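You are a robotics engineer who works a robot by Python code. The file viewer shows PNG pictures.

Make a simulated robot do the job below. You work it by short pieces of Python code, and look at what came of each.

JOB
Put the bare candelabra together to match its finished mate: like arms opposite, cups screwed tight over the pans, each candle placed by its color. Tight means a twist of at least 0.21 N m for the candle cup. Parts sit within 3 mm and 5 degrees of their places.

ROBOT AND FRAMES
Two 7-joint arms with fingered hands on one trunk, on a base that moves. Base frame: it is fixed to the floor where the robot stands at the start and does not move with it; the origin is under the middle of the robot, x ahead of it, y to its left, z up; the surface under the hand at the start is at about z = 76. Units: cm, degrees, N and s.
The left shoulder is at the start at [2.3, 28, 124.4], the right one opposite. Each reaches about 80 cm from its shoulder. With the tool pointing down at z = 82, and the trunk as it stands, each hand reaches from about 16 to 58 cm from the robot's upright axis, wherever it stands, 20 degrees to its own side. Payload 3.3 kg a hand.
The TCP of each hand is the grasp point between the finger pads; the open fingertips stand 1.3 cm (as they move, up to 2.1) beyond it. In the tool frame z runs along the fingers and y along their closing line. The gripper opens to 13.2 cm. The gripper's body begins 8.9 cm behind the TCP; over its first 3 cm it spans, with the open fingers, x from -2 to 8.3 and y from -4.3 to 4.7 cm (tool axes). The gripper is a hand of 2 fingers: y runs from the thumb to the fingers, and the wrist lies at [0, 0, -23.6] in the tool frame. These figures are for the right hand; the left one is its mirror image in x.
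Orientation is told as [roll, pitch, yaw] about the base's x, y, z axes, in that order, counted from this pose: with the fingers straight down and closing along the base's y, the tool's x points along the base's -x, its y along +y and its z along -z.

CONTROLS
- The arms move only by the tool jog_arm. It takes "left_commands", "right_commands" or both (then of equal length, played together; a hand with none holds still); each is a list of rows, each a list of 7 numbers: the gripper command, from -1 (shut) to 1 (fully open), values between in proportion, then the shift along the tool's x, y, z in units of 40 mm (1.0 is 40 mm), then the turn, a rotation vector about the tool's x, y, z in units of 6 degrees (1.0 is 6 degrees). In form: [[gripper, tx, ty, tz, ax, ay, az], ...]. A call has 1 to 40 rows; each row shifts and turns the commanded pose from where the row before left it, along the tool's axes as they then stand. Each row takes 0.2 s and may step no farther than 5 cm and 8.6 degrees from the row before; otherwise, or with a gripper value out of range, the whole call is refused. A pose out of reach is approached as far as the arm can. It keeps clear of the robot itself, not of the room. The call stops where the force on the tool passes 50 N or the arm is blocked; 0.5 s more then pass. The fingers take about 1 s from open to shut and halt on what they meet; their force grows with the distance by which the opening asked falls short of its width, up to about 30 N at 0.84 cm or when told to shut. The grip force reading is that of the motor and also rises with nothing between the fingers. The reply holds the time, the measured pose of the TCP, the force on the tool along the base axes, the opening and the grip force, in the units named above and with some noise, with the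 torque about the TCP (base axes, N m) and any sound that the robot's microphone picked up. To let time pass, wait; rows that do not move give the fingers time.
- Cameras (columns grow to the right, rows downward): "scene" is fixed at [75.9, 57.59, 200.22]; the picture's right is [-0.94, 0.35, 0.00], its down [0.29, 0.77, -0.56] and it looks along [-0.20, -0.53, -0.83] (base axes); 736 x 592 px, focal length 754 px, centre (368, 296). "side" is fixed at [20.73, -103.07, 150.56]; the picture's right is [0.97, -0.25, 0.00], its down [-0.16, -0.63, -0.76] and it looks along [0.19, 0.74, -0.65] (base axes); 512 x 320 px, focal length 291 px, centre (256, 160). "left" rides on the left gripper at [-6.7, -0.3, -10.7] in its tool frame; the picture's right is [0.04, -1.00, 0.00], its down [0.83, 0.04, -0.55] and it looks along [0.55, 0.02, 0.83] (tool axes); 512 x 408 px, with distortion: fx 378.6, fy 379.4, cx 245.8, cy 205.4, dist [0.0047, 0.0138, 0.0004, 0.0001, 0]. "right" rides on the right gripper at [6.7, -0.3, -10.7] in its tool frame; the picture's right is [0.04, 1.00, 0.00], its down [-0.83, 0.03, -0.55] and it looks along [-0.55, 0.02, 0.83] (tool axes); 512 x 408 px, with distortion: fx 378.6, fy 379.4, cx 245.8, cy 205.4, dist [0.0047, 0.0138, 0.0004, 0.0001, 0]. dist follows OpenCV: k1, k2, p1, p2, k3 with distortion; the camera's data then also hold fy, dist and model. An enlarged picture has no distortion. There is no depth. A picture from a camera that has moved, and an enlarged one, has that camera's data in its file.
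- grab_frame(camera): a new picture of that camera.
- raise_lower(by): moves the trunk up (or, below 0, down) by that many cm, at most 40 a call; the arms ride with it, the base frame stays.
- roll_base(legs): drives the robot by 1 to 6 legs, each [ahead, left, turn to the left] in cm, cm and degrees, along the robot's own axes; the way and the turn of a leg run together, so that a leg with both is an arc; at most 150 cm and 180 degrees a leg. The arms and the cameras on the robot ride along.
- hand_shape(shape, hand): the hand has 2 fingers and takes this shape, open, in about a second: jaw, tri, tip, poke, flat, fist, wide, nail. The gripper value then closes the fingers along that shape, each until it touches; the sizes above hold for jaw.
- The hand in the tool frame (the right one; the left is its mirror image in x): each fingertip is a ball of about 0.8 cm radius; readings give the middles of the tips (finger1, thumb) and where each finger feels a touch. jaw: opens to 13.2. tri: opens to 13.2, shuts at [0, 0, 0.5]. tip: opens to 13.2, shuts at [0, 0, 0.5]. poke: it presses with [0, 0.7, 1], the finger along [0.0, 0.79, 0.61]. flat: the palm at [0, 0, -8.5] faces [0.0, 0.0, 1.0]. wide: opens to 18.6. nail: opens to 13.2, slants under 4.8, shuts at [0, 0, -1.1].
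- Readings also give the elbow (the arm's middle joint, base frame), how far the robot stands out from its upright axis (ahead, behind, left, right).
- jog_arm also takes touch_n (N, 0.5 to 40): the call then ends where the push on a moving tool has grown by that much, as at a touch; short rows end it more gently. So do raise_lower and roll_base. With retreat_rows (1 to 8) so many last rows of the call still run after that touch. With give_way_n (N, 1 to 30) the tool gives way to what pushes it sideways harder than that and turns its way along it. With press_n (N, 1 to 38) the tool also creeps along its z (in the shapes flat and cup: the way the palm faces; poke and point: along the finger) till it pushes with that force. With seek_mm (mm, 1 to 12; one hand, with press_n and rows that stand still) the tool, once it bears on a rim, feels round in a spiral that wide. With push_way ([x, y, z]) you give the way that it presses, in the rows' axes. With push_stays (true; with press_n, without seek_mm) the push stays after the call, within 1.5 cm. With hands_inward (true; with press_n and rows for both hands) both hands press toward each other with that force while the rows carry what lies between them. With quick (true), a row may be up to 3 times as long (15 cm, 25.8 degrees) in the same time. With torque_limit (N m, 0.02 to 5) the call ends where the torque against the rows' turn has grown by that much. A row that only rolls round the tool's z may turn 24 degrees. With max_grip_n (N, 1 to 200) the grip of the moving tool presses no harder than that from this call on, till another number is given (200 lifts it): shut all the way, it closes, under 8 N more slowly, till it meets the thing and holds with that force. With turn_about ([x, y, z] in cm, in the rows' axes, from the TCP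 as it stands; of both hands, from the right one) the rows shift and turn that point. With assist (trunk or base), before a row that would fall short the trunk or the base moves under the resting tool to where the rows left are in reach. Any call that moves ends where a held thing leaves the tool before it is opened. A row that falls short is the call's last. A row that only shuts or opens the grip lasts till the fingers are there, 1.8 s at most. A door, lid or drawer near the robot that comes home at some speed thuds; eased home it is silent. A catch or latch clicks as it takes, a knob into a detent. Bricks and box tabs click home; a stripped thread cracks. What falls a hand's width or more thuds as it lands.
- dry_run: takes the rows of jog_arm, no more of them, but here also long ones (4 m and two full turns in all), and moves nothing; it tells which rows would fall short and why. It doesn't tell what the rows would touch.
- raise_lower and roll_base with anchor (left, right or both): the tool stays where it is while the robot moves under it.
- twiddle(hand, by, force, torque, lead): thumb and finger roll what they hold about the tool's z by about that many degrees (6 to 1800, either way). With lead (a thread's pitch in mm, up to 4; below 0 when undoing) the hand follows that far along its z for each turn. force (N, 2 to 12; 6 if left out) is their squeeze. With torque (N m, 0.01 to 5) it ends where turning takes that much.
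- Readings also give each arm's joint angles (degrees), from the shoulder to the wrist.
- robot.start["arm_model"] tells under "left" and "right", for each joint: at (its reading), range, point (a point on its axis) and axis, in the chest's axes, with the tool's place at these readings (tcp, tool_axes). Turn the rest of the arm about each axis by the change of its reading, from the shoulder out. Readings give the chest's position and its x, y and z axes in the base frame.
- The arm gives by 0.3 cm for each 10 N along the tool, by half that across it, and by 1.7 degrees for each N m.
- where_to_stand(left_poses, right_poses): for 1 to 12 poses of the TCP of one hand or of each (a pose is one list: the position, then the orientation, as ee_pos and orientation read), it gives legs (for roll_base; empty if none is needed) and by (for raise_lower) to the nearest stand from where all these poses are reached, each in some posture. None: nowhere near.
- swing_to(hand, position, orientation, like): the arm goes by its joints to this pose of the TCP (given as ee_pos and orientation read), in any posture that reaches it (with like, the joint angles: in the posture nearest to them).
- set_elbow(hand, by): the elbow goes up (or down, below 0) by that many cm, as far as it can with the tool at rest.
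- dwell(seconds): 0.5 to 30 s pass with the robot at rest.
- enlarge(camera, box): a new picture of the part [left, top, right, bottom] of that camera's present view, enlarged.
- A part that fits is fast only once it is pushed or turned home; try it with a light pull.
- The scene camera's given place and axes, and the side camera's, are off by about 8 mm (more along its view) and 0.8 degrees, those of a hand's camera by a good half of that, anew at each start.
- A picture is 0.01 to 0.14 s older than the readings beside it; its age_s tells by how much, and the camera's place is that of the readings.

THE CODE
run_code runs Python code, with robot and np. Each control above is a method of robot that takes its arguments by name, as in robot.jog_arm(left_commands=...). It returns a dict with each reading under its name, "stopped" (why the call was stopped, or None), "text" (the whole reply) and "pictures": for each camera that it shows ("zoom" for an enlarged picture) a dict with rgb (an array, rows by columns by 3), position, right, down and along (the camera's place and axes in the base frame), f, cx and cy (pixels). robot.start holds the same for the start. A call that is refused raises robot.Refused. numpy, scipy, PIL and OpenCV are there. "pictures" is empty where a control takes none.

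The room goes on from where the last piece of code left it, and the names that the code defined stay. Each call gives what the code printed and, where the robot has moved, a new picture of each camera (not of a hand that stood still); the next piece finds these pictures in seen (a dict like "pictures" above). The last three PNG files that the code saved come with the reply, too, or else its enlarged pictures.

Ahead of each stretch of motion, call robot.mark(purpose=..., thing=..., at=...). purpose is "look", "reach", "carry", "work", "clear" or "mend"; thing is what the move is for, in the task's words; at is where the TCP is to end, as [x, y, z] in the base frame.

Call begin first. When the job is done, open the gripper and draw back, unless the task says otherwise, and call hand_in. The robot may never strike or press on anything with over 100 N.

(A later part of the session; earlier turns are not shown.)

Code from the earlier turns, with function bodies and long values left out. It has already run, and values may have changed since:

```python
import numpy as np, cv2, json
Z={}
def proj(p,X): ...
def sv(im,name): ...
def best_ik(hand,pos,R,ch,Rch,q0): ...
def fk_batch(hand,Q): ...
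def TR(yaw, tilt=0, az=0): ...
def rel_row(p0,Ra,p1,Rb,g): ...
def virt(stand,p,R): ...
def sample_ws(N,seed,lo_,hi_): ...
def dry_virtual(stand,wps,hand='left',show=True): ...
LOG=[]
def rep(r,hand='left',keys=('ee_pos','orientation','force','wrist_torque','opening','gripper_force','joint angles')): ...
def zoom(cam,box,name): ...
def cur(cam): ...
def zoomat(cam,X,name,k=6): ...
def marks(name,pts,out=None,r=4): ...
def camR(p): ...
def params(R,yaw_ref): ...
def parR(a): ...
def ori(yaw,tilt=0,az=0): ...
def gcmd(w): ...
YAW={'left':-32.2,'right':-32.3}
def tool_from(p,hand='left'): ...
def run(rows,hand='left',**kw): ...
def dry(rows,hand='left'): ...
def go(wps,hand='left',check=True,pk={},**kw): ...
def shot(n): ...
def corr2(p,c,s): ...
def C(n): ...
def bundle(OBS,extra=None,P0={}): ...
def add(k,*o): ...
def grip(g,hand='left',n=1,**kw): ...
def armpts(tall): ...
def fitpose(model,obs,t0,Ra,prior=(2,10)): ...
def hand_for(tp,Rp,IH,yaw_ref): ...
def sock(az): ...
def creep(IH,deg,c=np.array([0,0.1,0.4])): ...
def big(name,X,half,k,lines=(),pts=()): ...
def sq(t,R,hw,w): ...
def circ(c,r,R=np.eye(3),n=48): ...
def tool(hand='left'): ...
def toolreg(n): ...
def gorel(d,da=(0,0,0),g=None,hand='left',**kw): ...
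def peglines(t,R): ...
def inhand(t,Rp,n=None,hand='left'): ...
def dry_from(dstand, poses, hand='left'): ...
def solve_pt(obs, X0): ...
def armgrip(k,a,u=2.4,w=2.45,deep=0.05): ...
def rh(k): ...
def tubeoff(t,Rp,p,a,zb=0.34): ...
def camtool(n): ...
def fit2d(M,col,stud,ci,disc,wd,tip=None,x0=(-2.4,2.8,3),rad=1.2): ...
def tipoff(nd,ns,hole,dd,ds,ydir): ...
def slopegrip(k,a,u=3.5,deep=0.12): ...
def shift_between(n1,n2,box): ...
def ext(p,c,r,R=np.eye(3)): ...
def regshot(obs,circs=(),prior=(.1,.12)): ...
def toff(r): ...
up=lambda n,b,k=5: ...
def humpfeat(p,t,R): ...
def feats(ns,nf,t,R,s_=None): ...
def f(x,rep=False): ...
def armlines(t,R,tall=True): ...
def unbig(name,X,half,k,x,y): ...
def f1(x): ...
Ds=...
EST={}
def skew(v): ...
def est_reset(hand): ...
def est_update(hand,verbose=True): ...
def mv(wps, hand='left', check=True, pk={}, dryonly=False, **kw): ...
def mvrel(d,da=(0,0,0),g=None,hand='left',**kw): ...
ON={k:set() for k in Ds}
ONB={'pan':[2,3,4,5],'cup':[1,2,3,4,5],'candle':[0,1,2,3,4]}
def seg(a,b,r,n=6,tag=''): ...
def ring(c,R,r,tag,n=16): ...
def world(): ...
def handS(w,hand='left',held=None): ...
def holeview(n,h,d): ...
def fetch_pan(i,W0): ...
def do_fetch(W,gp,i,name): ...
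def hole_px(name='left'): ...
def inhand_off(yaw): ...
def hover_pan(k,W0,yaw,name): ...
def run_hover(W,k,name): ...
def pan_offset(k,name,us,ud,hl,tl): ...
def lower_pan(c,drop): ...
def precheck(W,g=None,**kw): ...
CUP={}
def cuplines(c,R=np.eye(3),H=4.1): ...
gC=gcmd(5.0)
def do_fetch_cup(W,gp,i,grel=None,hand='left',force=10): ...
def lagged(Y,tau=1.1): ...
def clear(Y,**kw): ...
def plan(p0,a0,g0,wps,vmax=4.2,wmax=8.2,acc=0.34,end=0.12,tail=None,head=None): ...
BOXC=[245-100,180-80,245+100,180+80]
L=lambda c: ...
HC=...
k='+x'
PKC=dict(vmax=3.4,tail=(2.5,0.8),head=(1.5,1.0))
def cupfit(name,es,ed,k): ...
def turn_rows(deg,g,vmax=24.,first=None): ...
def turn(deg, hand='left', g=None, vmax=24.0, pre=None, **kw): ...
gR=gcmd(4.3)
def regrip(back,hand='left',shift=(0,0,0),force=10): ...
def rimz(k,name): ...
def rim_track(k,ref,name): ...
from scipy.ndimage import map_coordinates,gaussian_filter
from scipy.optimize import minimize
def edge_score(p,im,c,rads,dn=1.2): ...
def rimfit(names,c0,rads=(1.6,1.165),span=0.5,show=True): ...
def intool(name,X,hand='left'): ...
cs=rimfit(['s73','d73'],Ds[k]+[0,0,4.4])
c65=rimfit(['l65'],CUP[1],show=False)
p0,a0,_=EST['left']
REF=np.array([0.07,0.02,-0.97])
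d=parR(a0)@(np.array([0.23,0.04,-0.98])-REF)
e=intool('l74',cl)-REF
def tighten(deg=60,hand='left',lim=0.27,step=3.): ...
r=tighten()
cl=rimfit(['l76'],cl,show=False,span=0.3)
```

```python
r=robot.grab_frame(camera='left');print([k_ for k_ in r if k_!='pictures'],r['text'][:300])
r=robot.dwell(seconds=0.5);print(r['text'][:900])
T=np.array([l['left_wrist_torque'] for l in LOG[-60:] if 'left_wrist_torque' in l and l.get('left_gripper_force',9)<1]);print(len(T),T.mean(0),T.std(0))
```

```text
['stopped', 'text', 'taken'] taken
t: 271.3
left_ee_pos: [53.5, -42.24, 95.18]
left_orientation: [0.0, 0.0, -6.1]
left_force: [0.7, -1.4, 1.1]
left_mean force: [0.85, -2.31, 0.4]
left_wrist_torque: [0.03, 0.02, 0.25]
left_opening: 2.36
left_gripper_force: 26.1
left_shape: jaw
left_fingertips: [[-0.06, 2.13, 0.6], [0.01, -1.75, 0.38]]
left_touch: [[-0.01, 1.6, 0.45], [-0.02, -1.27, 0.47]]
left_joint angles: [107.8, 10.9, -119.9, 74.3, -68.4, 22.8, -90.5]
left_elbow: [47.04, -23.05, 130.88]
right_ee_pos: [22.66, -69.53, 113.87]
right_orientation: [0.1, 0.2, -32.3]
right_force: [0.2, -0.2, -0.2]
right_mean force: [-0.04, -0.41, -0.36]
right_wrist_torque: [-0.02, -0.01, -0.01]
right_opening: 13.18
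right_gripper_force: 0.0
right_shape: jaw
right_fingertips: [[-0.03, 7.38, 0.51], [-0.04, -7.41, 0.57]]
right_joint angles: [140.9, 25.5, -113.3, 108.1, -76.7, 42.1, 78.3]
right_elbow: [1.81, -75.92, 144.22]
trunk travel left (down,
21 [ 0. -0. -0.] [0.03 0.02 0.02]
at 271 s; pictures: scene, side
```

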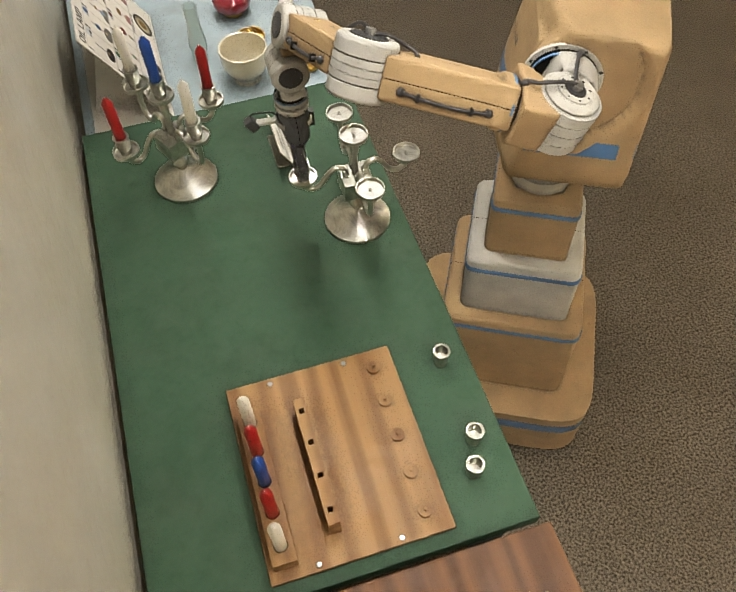

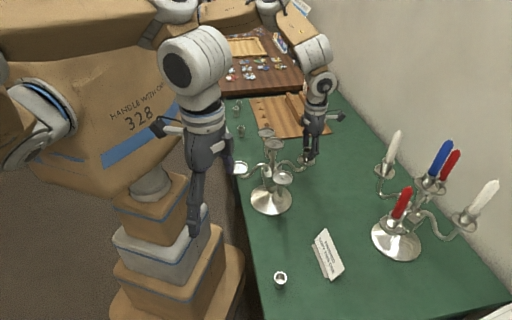

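```python
r=run([[-1,0,0,0,0,0,0.25]]*3,torque_limit=0.09);YAW['left']=-9;est_reset('left');print(EST['left'][:2]);toff(r)
```

```text
t 272.5 stopped None ee_pos=[53.65, -42.42, 95.22] orientation=[-0.1, 0.0, -10.5] force=[-1.0, -3.0, 0.8] wrist_torque=[-0.02, -0.07, 0.24] opening=2.36 gripper_force=25.7 joint angles=[108.1, 10.5, -120.7, 74.1, -67.7, 23.5, -94.5]
    left_touch [[-0.03, 1.53, 0.46], [-0.05, -1.3, 0.41]]
    left joints allow a turn about the tool's z of [90.0, -270.0]
[array([ 53.66, -42.34,  95.18]), array([-10.44,  -0.03,  -0.03])]
  touch offset x,z [-0.02 -0.05]
at 272 s; pictures: scene, left, side
```

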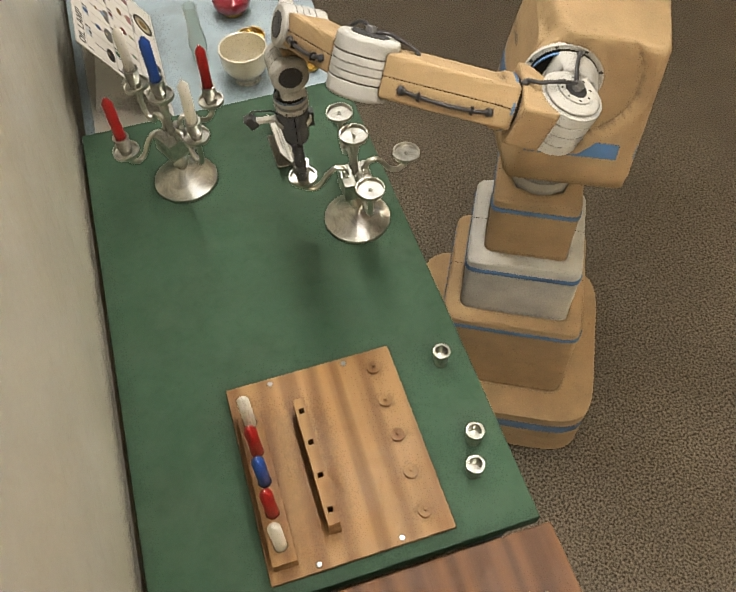

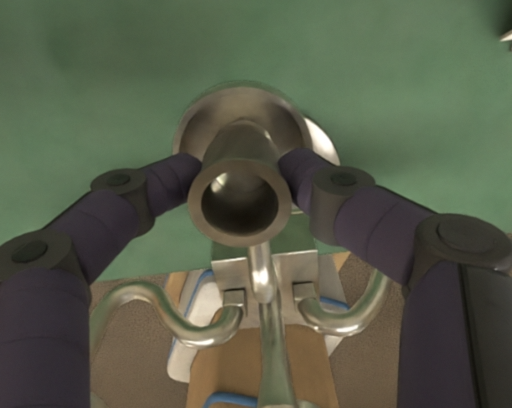

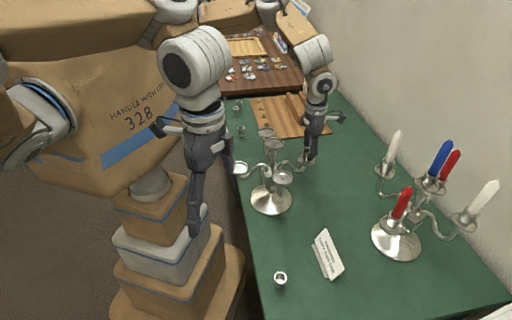

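```python
r=run([[-1,0,0,0,0,0,0.4]]*5,torque_limit=0.09,max_grip_n=200);YAW['left']=-16;est_reset('left');print(EST['left'][:2]);toff(r)
zoom('left',BOXC,'l77');cl=rimfit(['l77'],cl,show=False,span=0.3);print('off',intool('l77',cl)-REF)
```

```text
t 274.2 stopped None ee_pos=[53.85, -42.32, 95.36] orientation=[0.2, -0.2, -22.7] force=[4.4, -2.4, 0.7] wrist_torque=[0.0, -0.01, 0.05] opening=2.36 gripper_force=30.2 joint angles=[109.4, 10.1, -123.1, 75.0, -65.6, 24.6, -105.5]
    left_touch [[0.13, 1.5, 0.41], [0.09, -1.13, 0.46]]
    left joints allow a turn about the tool's z of [80.0, -290.0]
[array([ 53.77, -42.25,  95.34]), array([-22.76,   0.17,  -0.29])]
  touch offset x,z [0.11 0.04]
off [ 0.51  0.12 -0.24]
at 274 s; pictures: scene, left, side, l77.png
```

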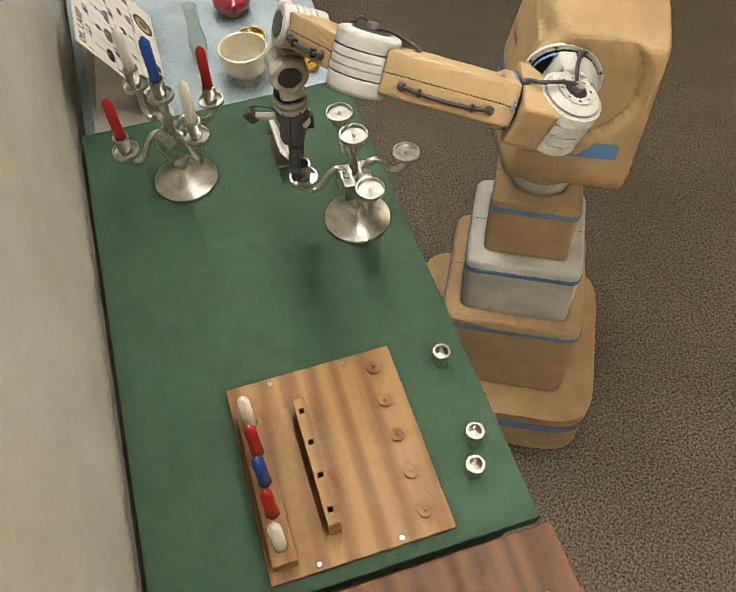

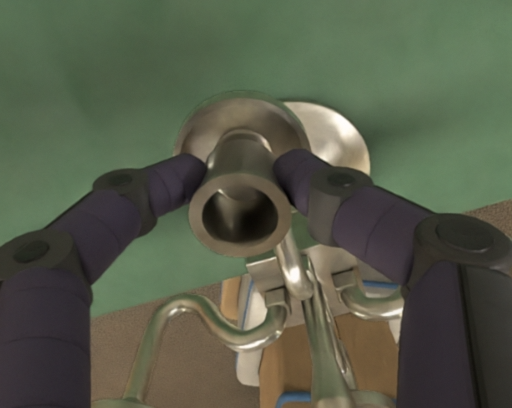

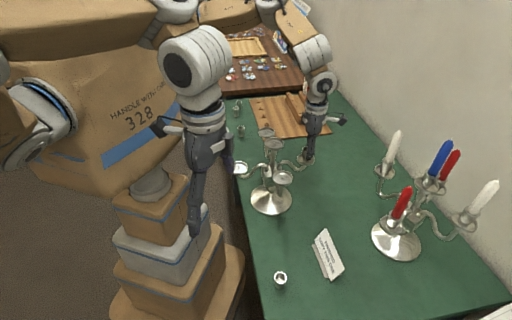

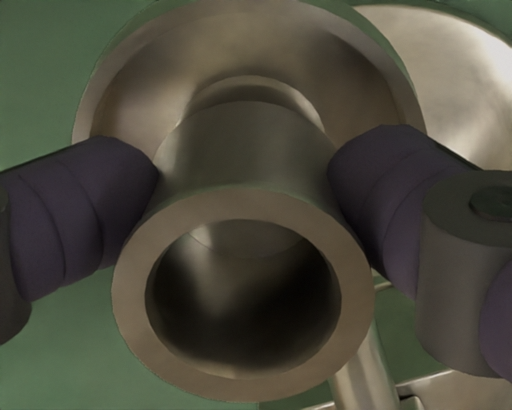

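```python
print([k_ for k_ in LOG[-1] if 'sound' in k_ or 'hear' in k_], 'sound' in LOG[-1]['text'])
ON['+x'].add('cup')
r=grip(gR)
YAW['left']=-22.7;est_reset('left');p0,a0,_=EST['left'];print(p0,a0)
zoomat('scene',Ds[k]+[0,0,3],'s78');zoomat('side',Ds[k]+[0,0,3],'d78')
gp=CUP[2]-[0,0,0.85]
W=[(p0+[-0.1,0.05,2.2],ori(-20),gR),(p0+[0,1.5,4.8],ori(-10),gC),([53.5,-28,98.5],ori(25),gC),([49.5,-14,90],ori(62),gC),(gp+[1.5,-1.5,6.2],ori(90),gC),(gp+[0,0,4.0],ori(99),gC),(gp+[0,0,2.0],ori(100),gC),(gp,ori(100),gcmd(4.8))]
PKA=dict(vmax=3.8,tail=(4.5,0.9),head=(2,1.2))
Y=mv(W,dryonly=True,pk=PKA)
if Y is not None: clear(Y,n=5)
```

```text
[] False
t 276.2 stopped None ee_pos=[53.89, -42.28, 95.34] orientation=[0.2, -0.1, -22.8] force=[-0.2, 0.2, -1.1] wrist_torque=[-0.01, -0.01, 0.02] opening=4.45 gripper_force=0.1 joint angles=[109.3, 10.0, -123.3, 74.5, -65.6, 24.9, -105.8]
    left_mean force [0.67, -0.14, -0.39]
    right_mean force [-0.03, -0.28, 0.08]
    left joints allow a turn about the tool's z of [80.0, -290.0]
[ 53.81 -42.21  95.32] [-22.83   0.21  -0.22]
25 rows ok
   clearance [('cup+x', (0.48, 'tip', 1.0)), ('bcup2', (0.83, 'tip', 25.0)), ('pan+x', (1.42, 'tip', 0.0)), ('stud+x', (5.59, 'tip', 3.4)), ('pan+y', (6.17, 'tip', 7.5))]
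   clearance [('cup+x', (0.48, 'tip', 1.7)), ('bcup2', (0.83, 'tip', 27.5)), ('pan+x', (1.42, 'tip', 0.0)), ('stud+x', (5.2, 'tip', 4.1)), ('pan+y', (6.13, 'tip', 8.5))]
at 276 s; pictures: scene, left, side, s78.png, d78.png
```

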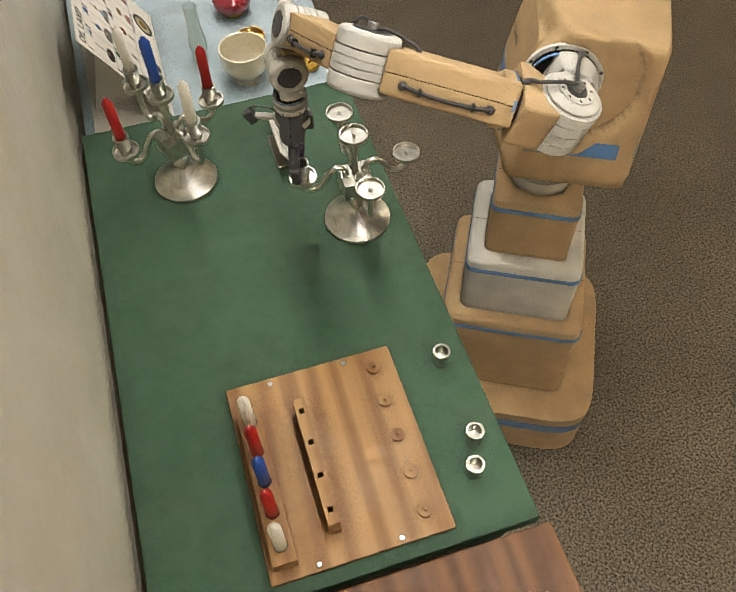

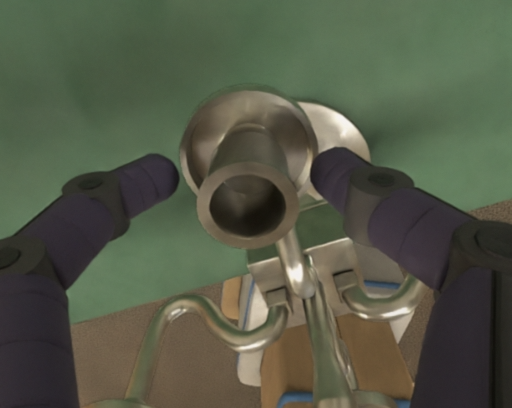

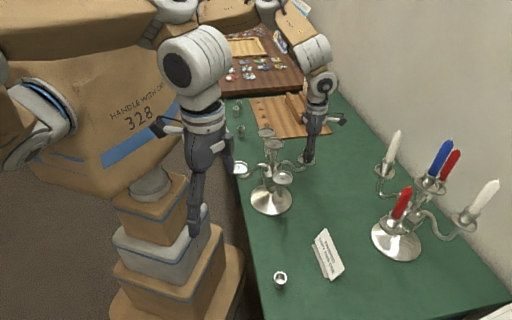

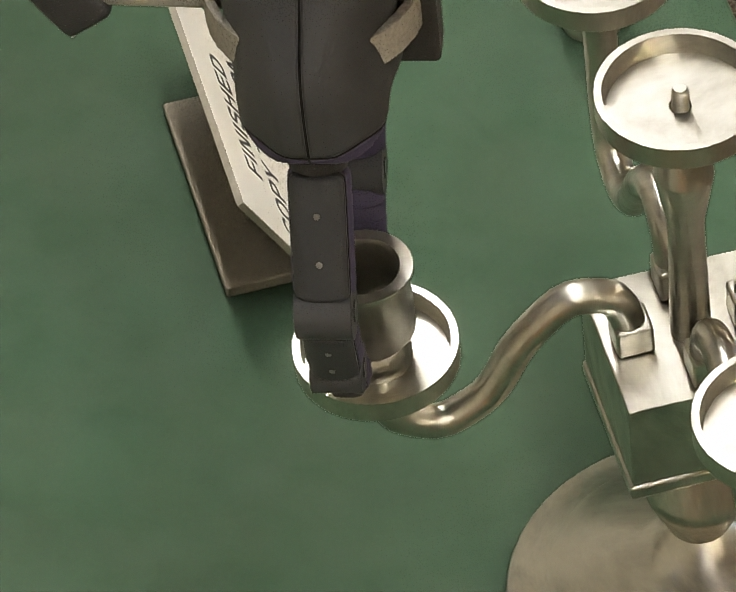

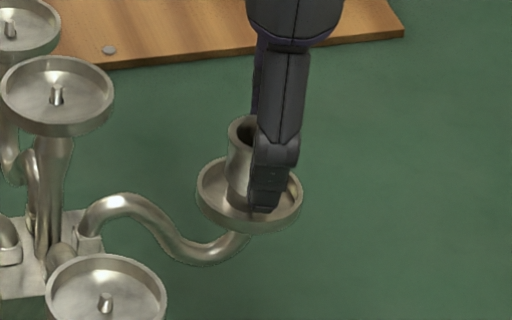

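```python
W[0]=(p0+[-0.1,0.0,2.2],ori(-20),gC)
def at_cup(W,gp,i,name,hand='left'):
    robot.mark(purpose="reach",thing="next candle cup",at=[float(x) for x in gp])
    r=mv(W,hand,pk=PKA)
    if r is None or r['stopped']: return None
    zoom(hand,BOXC,'l'+name);cl=rimfit(['l'+name],CUP[i],span=0.4);e=intool('l'+name,cl)-REF;print('cup',cl,'off',e)
    return e
e=at_cup(W,gp,2,'79')
zoomat('scene',Ds['+x']+[-3,0,3],'s79');zoomat('side',Ds['+x']+[-3,0,3],'d79')
```

```text
t 282.4 stopped None ee_pos=[40.71, -3.09, 79.19] orientation=[0.1, 0.5, 99.9] force=[-0.2, -1.0, -0.2] wrist_torque=[0.04, 0.01, 0.02] opening=4.74 gripper_force=0.0 joint angles=[87.7, 90.3, -134.6, 127.6, -48.3, -26.7, -21.1]
    left joints allow a turn about the tool's z of [150.0, -190.0]
   measured [40.63 -3.04 79.15] [99.89 -0.49  0.08] est [40.64 -3.02 79.17] [100.06  -0.4    0.03]
   rows 25 miss [-0.09 -0.16 -0.32] [-0.11 -0.49  0.08]
cup [40.74 -2.83 80.32] off [-0.18 -0.23 -0.24]
at 282 s; pictures: scene, left, side, o.png, s79.png, d79.png
```

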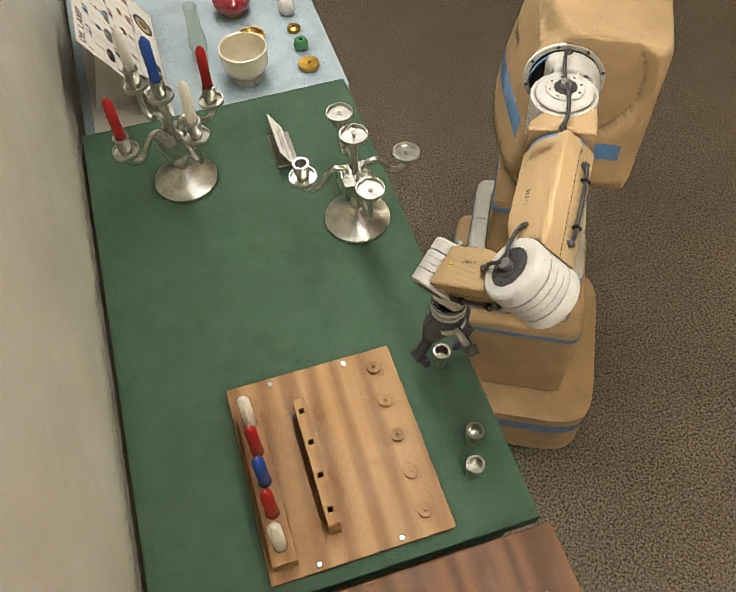

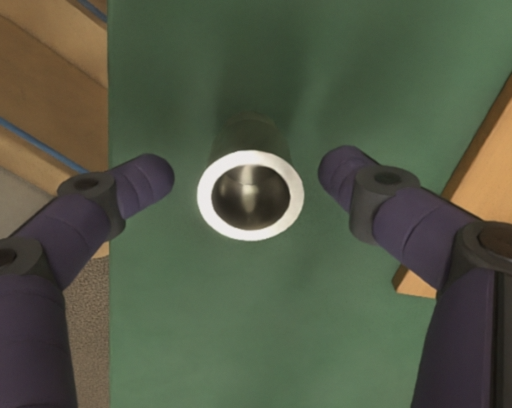

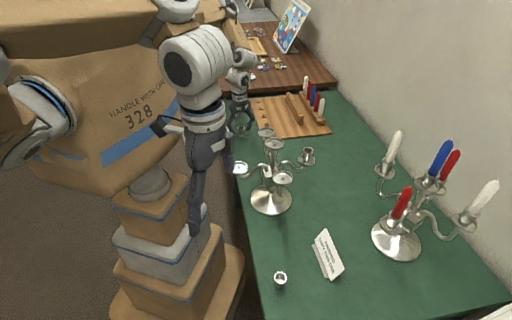

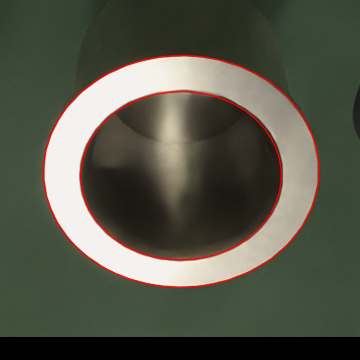

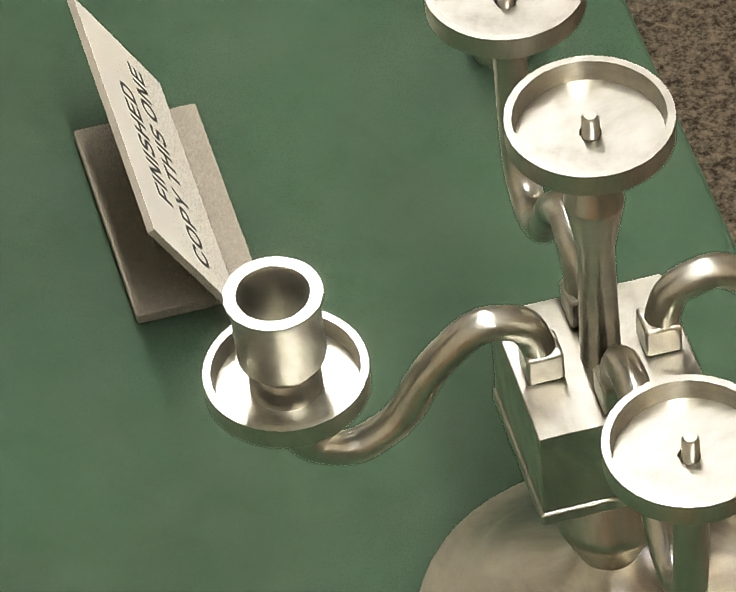

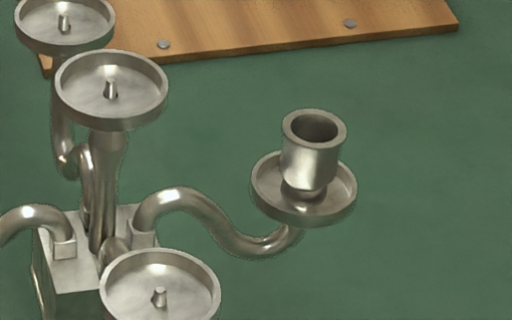

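```python
c1=rimfit(['s79','d79'],Ds['+x']+[0,0,4.45],span=0.15,show=False);print('first cup rim',c1,c1-Ds['+x'])
def centre_grip(e,i,hand='left'):
    p0,a0,_=EST[hand]
    if np.abs(e[:2]).max()>0.08 or abs(e[2])>0.2: mv([(p0+parR(a0)@e,ori(a0[0]),gcmd(4.0))],hand,pk=dict(vmax=0.5))
    r=grip(-1,hand,max_grip_n=10);ONB['cup'].remove(i);return r
BOXD=[245-125,150-100,245+125,150+100]
def hover_cup(W,k,name,hand='left'):
    Y=mv(W,hand,dryonly=True,pk=PKC)
    if Y is None: return
    clear(Y,hand=hand,held=HC,w=2.7,n=5)
    return Y
def run_hover_cup(W,k,name,hand='left'):
    robot.mark(purpose="carry",thing="candle cup onto its stud",at=[float(x) for x in Ds[k]+[0,0,3.8]])
    r=mv(W,hand,pk=PKC)
    zoomat('scene',Ds[k]+[0,0,3],'s'+name);zoomat('side',Ds[k]+[0,0,3],'d'+name);zoom(hand,BOXD,hand[0]+name)
r=centre_grip(e,2);toff(r)
zoom('left',BOXC,'l80');cl=rimfit(['l80'],CUP[2],span=0.3,show=False);e=intool('l80',cl)-REF;print('in hand',e)
p0=EST['left'][0];k='-x';hv=Ds[k]+[0,0,4.7]
W=[(p0+[0.2,-0.1,2.5],ori(101),None),([48,-9,87],ori(115),None),([49.5,-20,96],ori(135),None),([43,-30,103.3],ori(160),None),([35.3,-37,101.8],ori(182),None),(hv+[0.3,0.3,2.2],ori(190),None),(hv,ori(190),None)]
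Y=hover_cup(W,k,'81')
```

```text
first cup rim [ 53.43 -42.06  96.3 ] [0.07 0.1  4.51]
t 283.4 stopped None ee_pos=[40.83, -2.77, 79.39] orientation=[0.0, 0.1, 99.8] force=[-0.2, -0.7, 0.3] wrist_torque=[0.0, 0.01, 0.0] opening=4.01 gripper_force=0.1 joint angles=[88.1, 90.7, -133.9, 127.7, -49.9, -26.4, -20.8]
    left joints allow a turn about the tool's z of [150.0, -190.0]
   measured [40.8  -2.78 79.34] [99.79 -0.06 -0.01] est [40.83 -2.79 79.37] [100.02  -0.04   0.02]
   rows 3 miss [-0.04  0.02 -0.07] [-0.27 -0.06 -0.01]
t 284.6 stopped None ee_pos=[40.82, -2.77, 79.36] orientation=[0.0, 0.0, 99.8] force=[0.1, 0.3, 0.1] wrist_torque=[0.03, 0.01, 0.02] opening=2.57 gripper_force=9.9 joint angles=[88.1, 90.7, -133.9, 127.7, -49.8, -26.5, -20.8]
    left_mean force [0.26, -0.18, 0.28]
    left_touch [[0.08, 1.42, 0.52], [-0.02, -1.43, 0.36]]
    right_mean force [-0.07, -0.07, -0.03]
    left joints allow a turn about the tool's z of [150.0, -190.0]
  touch offset x,z [0.03 0.02]
in hand [ 0.02 -0.06  0.01]
25 rows ok
   clearance [('stud-x', (0.33, 'held', 25.0)), ('pan-x', (1.21, 'held', 25.0)), ('pan+y', (2.26, 'held', 13.6)), ('stud+y', (2.84, 'held', 14.6)), ('disc+y', (3.58, 'held', 14.3))]
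   clearance [('stud-x', (0.37, 'held', 28.0)), ('pan-x', (1.24, 'held', 28.0)), ('pan+y', (1.94, 'held', 14.6)), ('stud+y', (2.38, 'held', 15.6)), ('disc+y', (3.13, 'held', 15.3))]
at 285 s; pictures: scene, left, side, l80.png
```

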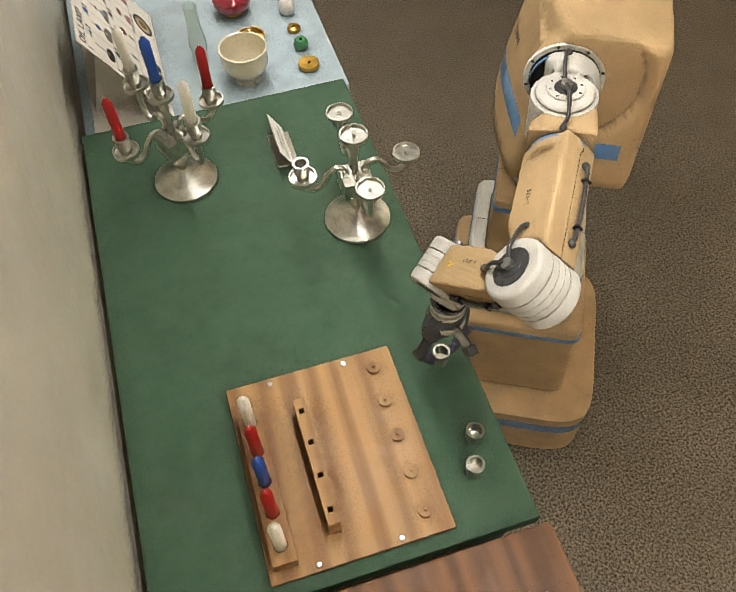

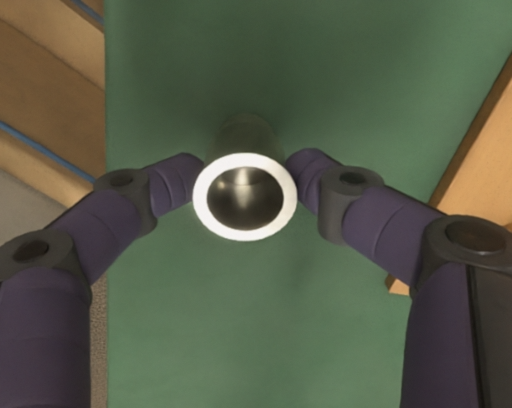

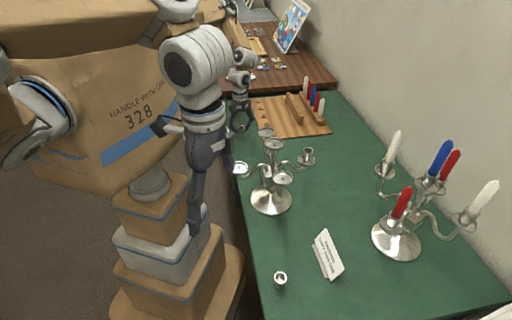

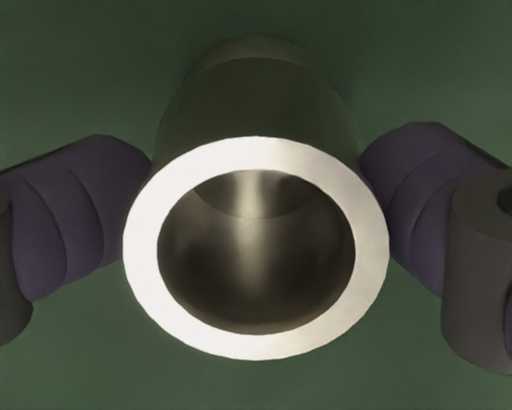

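```python
W[2]=([50,-19.5,96.5],ori(135),None);W[3]=([43.5,-29.5,104.3],ori(160),None);W[4]=([35.3,-37,102.3],ori(182),None)
Y=hover_cup(W,k,'81')
if Y is not None: run_hover_cup(W,k,'81')
```

```text
26 rows ok
   clearance [('stud-x', (0.33, 'held', 26.0)), ('pan-x', (1.21, 'held', 26.0)), ('pan+y', (3.43, 'held', 14.3)), ('stud+y', (3.89, 'held', 15.6)), ('pan0', (3.99, 'distal', 18.2))]
   clearance [('stud-x', (0.37, 'held', 29.0)), ('pan-x', (1.24, 'held', 29.0)), ('pan+y', (3.04, 'held', 15.4)), ('stud+y', (3.42, 'held', 16.6)), ('pan0', (3.84, 'distal', 19.3))]
t 290.8 stopped None ee_pos=[32.26, -40.59, 96.52] orientation=[-0.2, 0.0, -170.0] force=[0.3, -0.4, -1.0] wrist_torque=[0.01, 0.01, 0.01] opening=2.58 gripper_force=10.2 joint angles=[113.2, 3.5, -107.0, 119.6, -65.7, 12.0, 157.6]
    left_touch [[0.02, 1.5, 0.52], [-0.06, -1.42, 0.4]]
    left joints allow a turn about the tool's z of [330.0, -10.0]
   measured [ 32.24 -40.54  96.5 ] [189.99   0.19   0.13] est [ 32.26 -40.58  96.5 ] [189.95  -0.01   0.03]
   rows 26 miss [-0.05  0.07  0.02] [-0.01  0.19  0.13]
at 291 s; pictures: scene, left, side, s81.png, d81.png, l81.png
```

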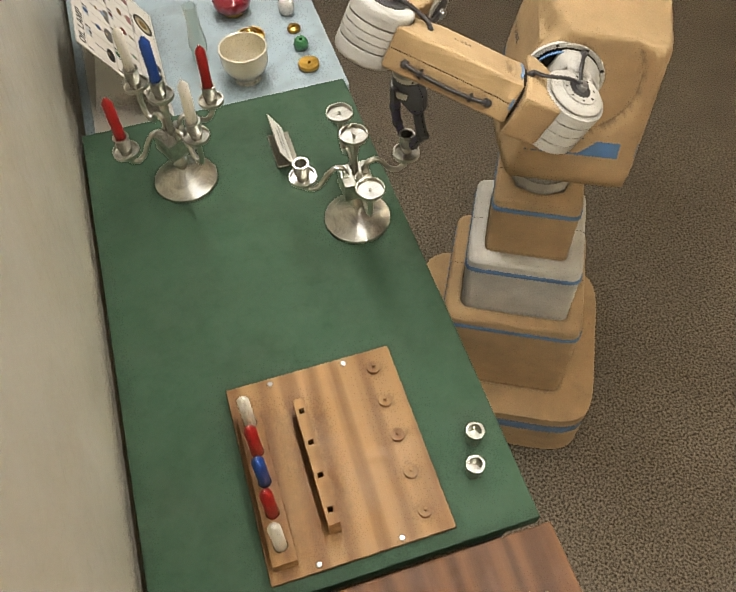

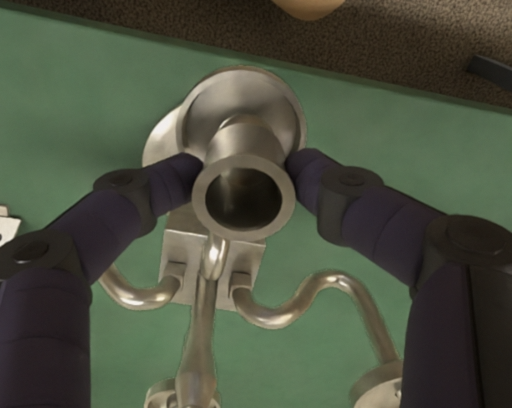

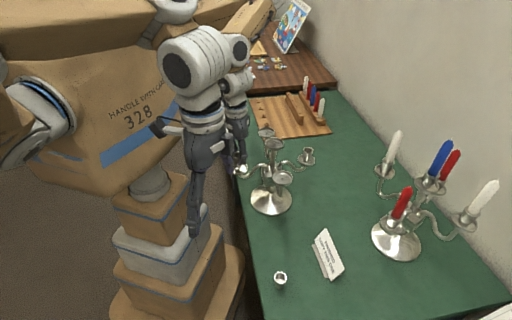

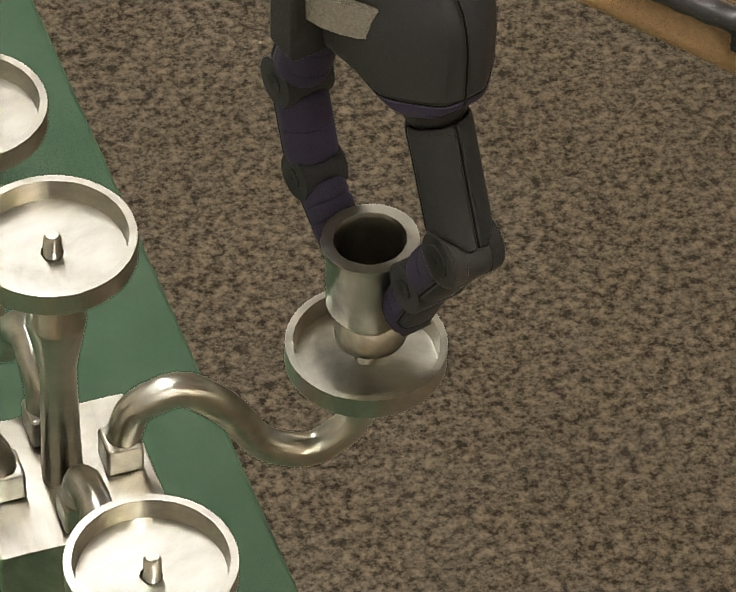

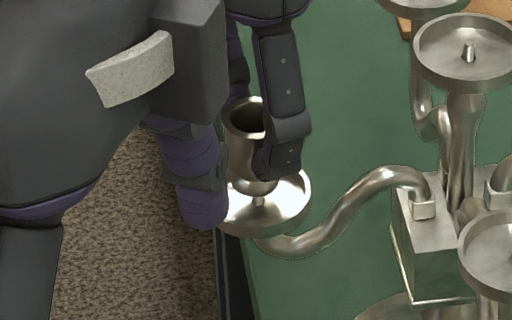

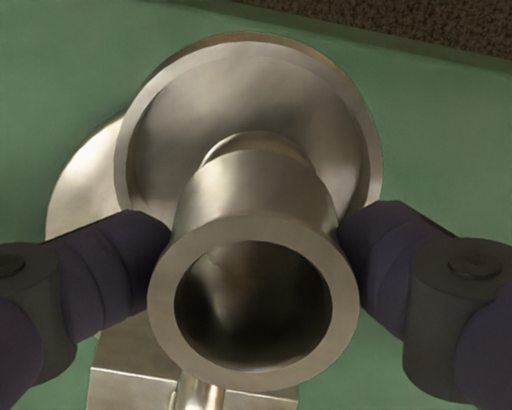

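```python
def fit_xy(name,c0,rads,span=0.3):
    p=C(name);raw=np.asarray(Z[name]['rgb']).astype(float);s=p['f']/np.linalg.norm(np.asarray(c0)-p['position']);best=np.array(c0[:2],float)
    for it,sg in enumerate((0.06,0.03,0.012)):
        im=gaussian_filter(raw,(max(sg*s,0.6),)*2+(0,));f=lambda c:-edge_score(p,im,[c[0],c[1],c0[2]],rads,max(1.0,sg*s))
        if it==0: g=np.linspace(-span,span,9);best=min((best+[a,b] for a in g for b in g),key=f)
        best=minimize(f,best,method='Nelder-Mead',options=dict(xatol=1e-3,fatol=1e-4,initial_simplex=best+np.r_[np.zeros((1,2)),np.eye(2)*sg*1.5])).x
    return np.r_[best,c0[2]]
def cup_offset(k,name,hand='left',side=False):
    ln=hand[0]+name;pt=(tool(hand)[0]+EST[hand][0])/2
    cl=rimfit([ln],pt+[0,0,0.97],span=0.3,show=False);zc=pt[2]-intool(ln,cl,hand)[2];dz=cl[2]-zc
    pl=fit_xy(ln,Ds[k]+[0,0,0.88+dz],(2.7,2.45))
    cs=fit_xy('s'+name,np.r_[pt[:2],zc],(1.6,1.165));ps=fit_xy('s'+name,Ds[k]+[0,0,0.88],(2.7,2.45))
    print('in hand',intool(ln,cl,hand)-REF,'rim z',zc,'| hand cam: pan-cup',(pl-cl)[:2],'| scene: stud-cup',(Ds[k]-cs)[:2],'pan-stud',(ps-Ds[k])[:2])
    Ls=lambda c,q:[(circ(c,1.6),(255,0,0)),(circ(c,1.165),(255,0,0)),(circ(c-[0,0,4.15],1.2),(0,255,255)),(circ(q,2.7),(255,0,255)),(circ(q,2.45),(255,0,255))]
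    ims=[big('s'+name,cs-[0,0,2.7],120,2,Ls(cs,ps)),big(ln,cl-[0,0,2.7],240,1,Ls(cl,pl))]
    if side:
        cd=rimfit(['s'+name,'d'+name],cs,span=0.12,show=False);print('   two fixed cameras: stud-cup',(Ds[k]-cd)[:2],cd[2]);ims.append(big('d'+name,cd-[0,0,2.7],80,3,Ls(cd,ps)))
    sv(np.hstack(ims),'o')
    return (pl-cl-(ps-Ds[k]))[:2],(Ds[k]-cs)[:2],zc
c1,c2,zc=cup_offset('-x','81');print(c1,c2,zc-Ds['-x'][2])
```

```text
in hand [ 0.06 -0.02  0.  ] rim z 97.46844595856702 | hand cam: pan-cup [-0.01 -0.11] | scene: stud-cup [-0.01 -0.05] pan-stud [-0.06 -0.15]
[0.04 0.04] [-0.01 -0.05] 5.688445958567016
at 291 s; pictures: o.png
```

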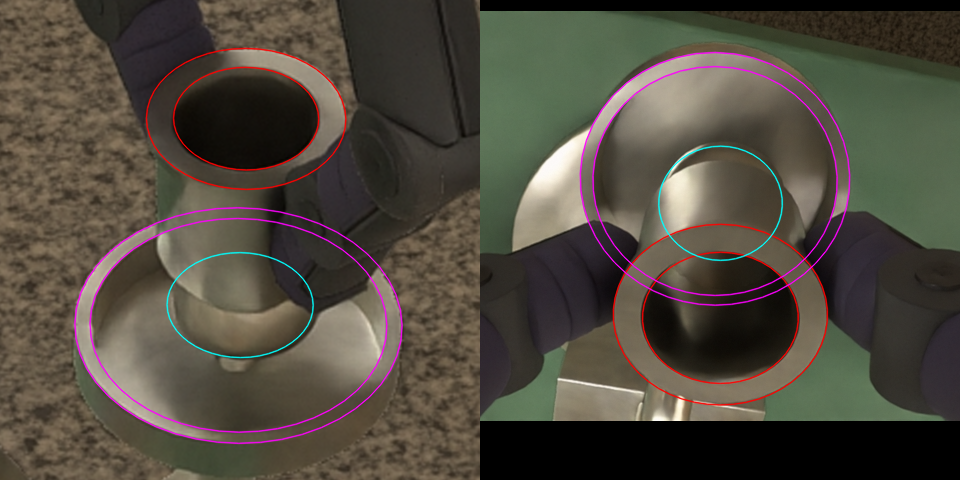

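```python
def lower_cup(c,zc,k,hand='left'):
    p0,a0,_=EST[hand];drop=zc-Ds[k][2]-4.7
    r=mv([(p0+[c[0],c[1],-0.2],a0,None),(p0+[c[0],c[1],-drop-0.2],a0,None)],hand,pk=dict(vmax=0.2),touch_n=3)
    print('   down',p0[2]-EST[hand][0][2],'of',drop);return r
r=lower_cup([0.0,-0.08],zc,'-x');toff(r)
zoomat('scene',Ds[k]+[0,0,3],'s82');zoom('left',BOXD,'l82')
```

```text
t 293.2 stopped stopped in row 9 (left hand): the force on the tool changed by as much as was asked; the commanded pose now lies on the row's line, as far along as the tool got ee_pos=[32.18, -40.61, 95.53] orientation=[-0.2, 0.0, -170.0] force=[-1.2, -0.5, 0.8] wrist_torque=[-0.03, 0.02, 0.01] opening=2.58 gripper_force=10.2 joint angles=[111.7, 3.0, -107.9, 119.0, -65.5, 10.4, 157.3]
    left_touch [[-0.05, 1.52, 0.53], [-0.15, -1.45, 0.42]]
    left joints allow a turn about the tool's z of [330.0, -10.0]
    stopped in row 9 (left hand) the force on the tool changed by as much as was asked; the commanded pose now lies on the row's line, as far along as the tool got
   measured [ 32.09 -40.6   95.53] [190.02   0.15   0.11] est [ 32.2  -40.64  95.53] [189.91   0.     0.03]
   rows 10 miss [-0.17  0.06  0.22] [0.07 0.16 0.08]
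   down 0.9701165016131057 of 0.9884459585670156
  touch offset x,z [-0.07  0.07]
at 293 s; pictures: scene, left, side, s82.png, l82.png
```

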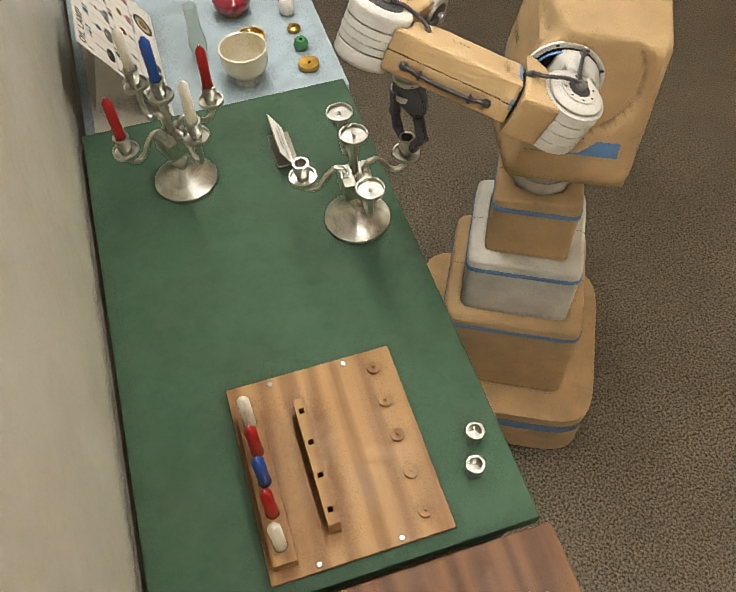

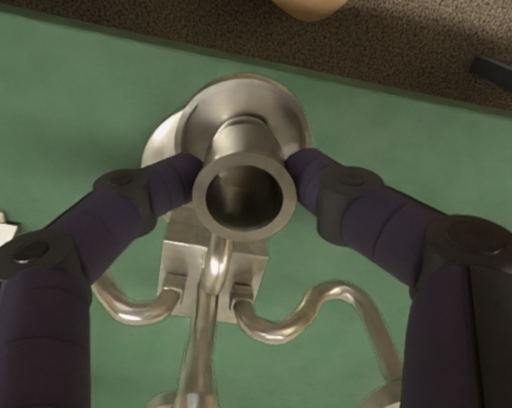

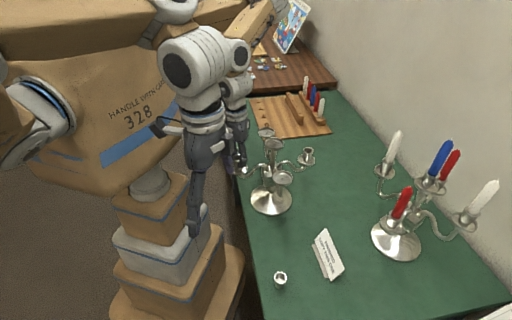

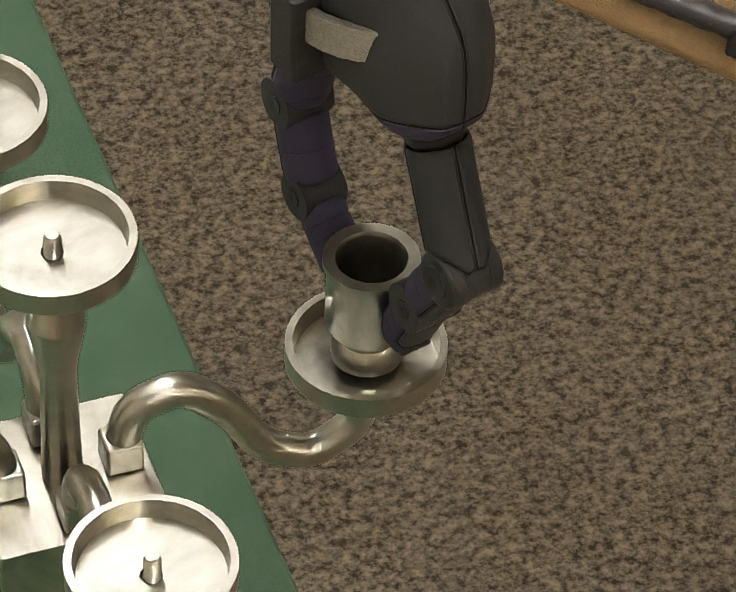

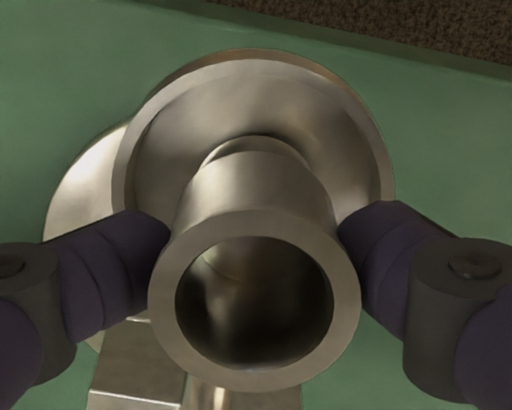

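```python
def cup_in_hand(k,hand='left',name='lt',ref=None):
    zoom_=robot.enlarge(camera=hand,box=BOXC if hand=='left' else BOXCR)['pictures']['zoom'];Z[hand[0]+'99']=zoom_
    pt=tool(hand)[0];cl=rimfit([hand[0]+'99'],pt+[0,0,0.97],span=0.35,show=False)
    return intool(hand[0]+'99',cl,hand)-(REF if hand=='left' else REFR)
robot.mark(purpose="work",thing="screw the candle cup on",at=[float(x) for x in Ds[k]+[0,0,3.45]])
TOT=0
r=turn(300,pre=[-0.03,-0.02,0],press_n=2,torque_limit=0.1);TOT+=300;print('cup in hand',cup_in_hand(k))
for i in range(2):
    if r['stopped']: break
    r=regrip(300,force=12);print('cup in hand',cup_in_hand(k))
    r=turn(300,torque_limit=0.1);TOT+=300;print('cup in hand',cup_in_hand(k))
zoomat('scene',Ds[k]+[0,0,3],'s83')
```

```text
t 296.9 stopped None ee_pos=[32.23, -40.6, 95.4] orientation=[-0.1, 0.2, -110.3] force=[0.9, -0.8, 0.7] wrist_torque=[-0.02, -0.04, 0.01] opening=2.58 gripper_force=10.1 joint angles=[123.3, -2.1, -121.3, 120.2, -47.0, 13.7, -139.7]
    left_touch [[0.01, 1.45, 0.54], [-0.02, -1.54, 0.36]]
    left joints allow a turn about the tool's z of [30.0, -310.0]
   measured [ 32.23 -40.58  95.44] [-110.28    0.24    0.05] est [ 32.18 -40.64  95.44] [-110.12    0.02    0.04]
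cup in hand [ 0.   -0.08 -0.07]
t 302.6 stopped None ee_pos=[32.19, -40.57, 95.29] orientation=[-0.1, 0.0, -170.3] force=[0.7, 0.4, 0.1] wrist_torque=[-0.01, 0.03, -0.03] opening=2.63 gripper_force=11.8 joint angles=[109.0, 3.7, -105.2, 118.8, -69.2, 9.3, 156.3]
    left_touch [[-0.02, 1.34, 0.49], [-0.01, -1.48, 0.37]]
    left joints allow a turn about the tool's z of [330.0, -10.0]
   measured [ 32.15 -40.53  95.28] [189.64   0.14   0.05] est [ 32.17 -40.61  95.36] [189.83   0.02   0.05]
cup in hand [-0.1  -0.08 -0.25]
t 306.1 stopped None ee_pos=[32.23, -40.54, 95.32] orientation=[-0.1, -0.1, -110.1] force=[0.8, 0.3, -0.2] wrist_torque=[0.0, -0.04, 0.03] opening=2.47 gripper_force=12.1 joint angles=[126.0, -3.7, -124.7, 120.8, -42.0, 13.6, -138.5]
    left_touch [[-0.01, 1.48, 0.51], [0.0, -1.41, 0.45]]
    left joints allow a turn about the tool's z of [30.0, -310.0]
   measured [ 32.2  -40.53  95.33] [-110.11   -0.08    0.1 ] est [ 32.18 -40.59  95.35] [-110.16    0.01    0.05]
cup in hand [-0.09 -0.02 -0.18]
t 311.5 stopped None ee_pos=[32.16, -40.58, 95.36] orientation=[-0.3, -0.2, -170.1] force=[0.0, 0.4, -0.2] wrist_torque=[-0.01, 0.04, -0.03] opening=2.55 gripper_force=12.2 joint angles=[108.7, 3.9, -104.8, 118.5, -69.8, 9.5, 156.0]
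    left_touch [[-0.04, 1.41, 0.58], [0.04, -1.45, 0.41]]
    left joints allow a turn about the tool's z of [330.0, -10.0]
   measured [ 32.12 -40.57  95.36] [189.88   0.26   0.31] est [ 32.17 -40.59  95.35] [189.85   0.03   0.08]
cup in hand [-0.19 -0.06 -0.16]
t 314.9 stopped None ee_pos=[32.17, -40.57, 95.35] orientation=[-0.3, 0.3, -110.1] force=[0.3, 0.0, 0.4] wrist_torque=[0.01, -0.01, 0.03] opening=2.55 gripper_force=11.8 joint angles=[126.2, -4.1, -125.0, 120.3, -41.7, 14.4, -138.7]
    left_touch [[0.02, 1.44, 0.53], [0.05, -1.41, 0.32]]
    left joints allow a turn about the tool's z of [30.0, -310.0]
   measured [ 32.17 -40.52  95.29] [-110.14    0.37    0.16] est [ 32.17 -40.58  95.34] [-110.15    0.05    0.09]
cup in hand [-0.15 -0.06 -0.13]
at 315 s; pictures: scene, left, side, s83.png
```

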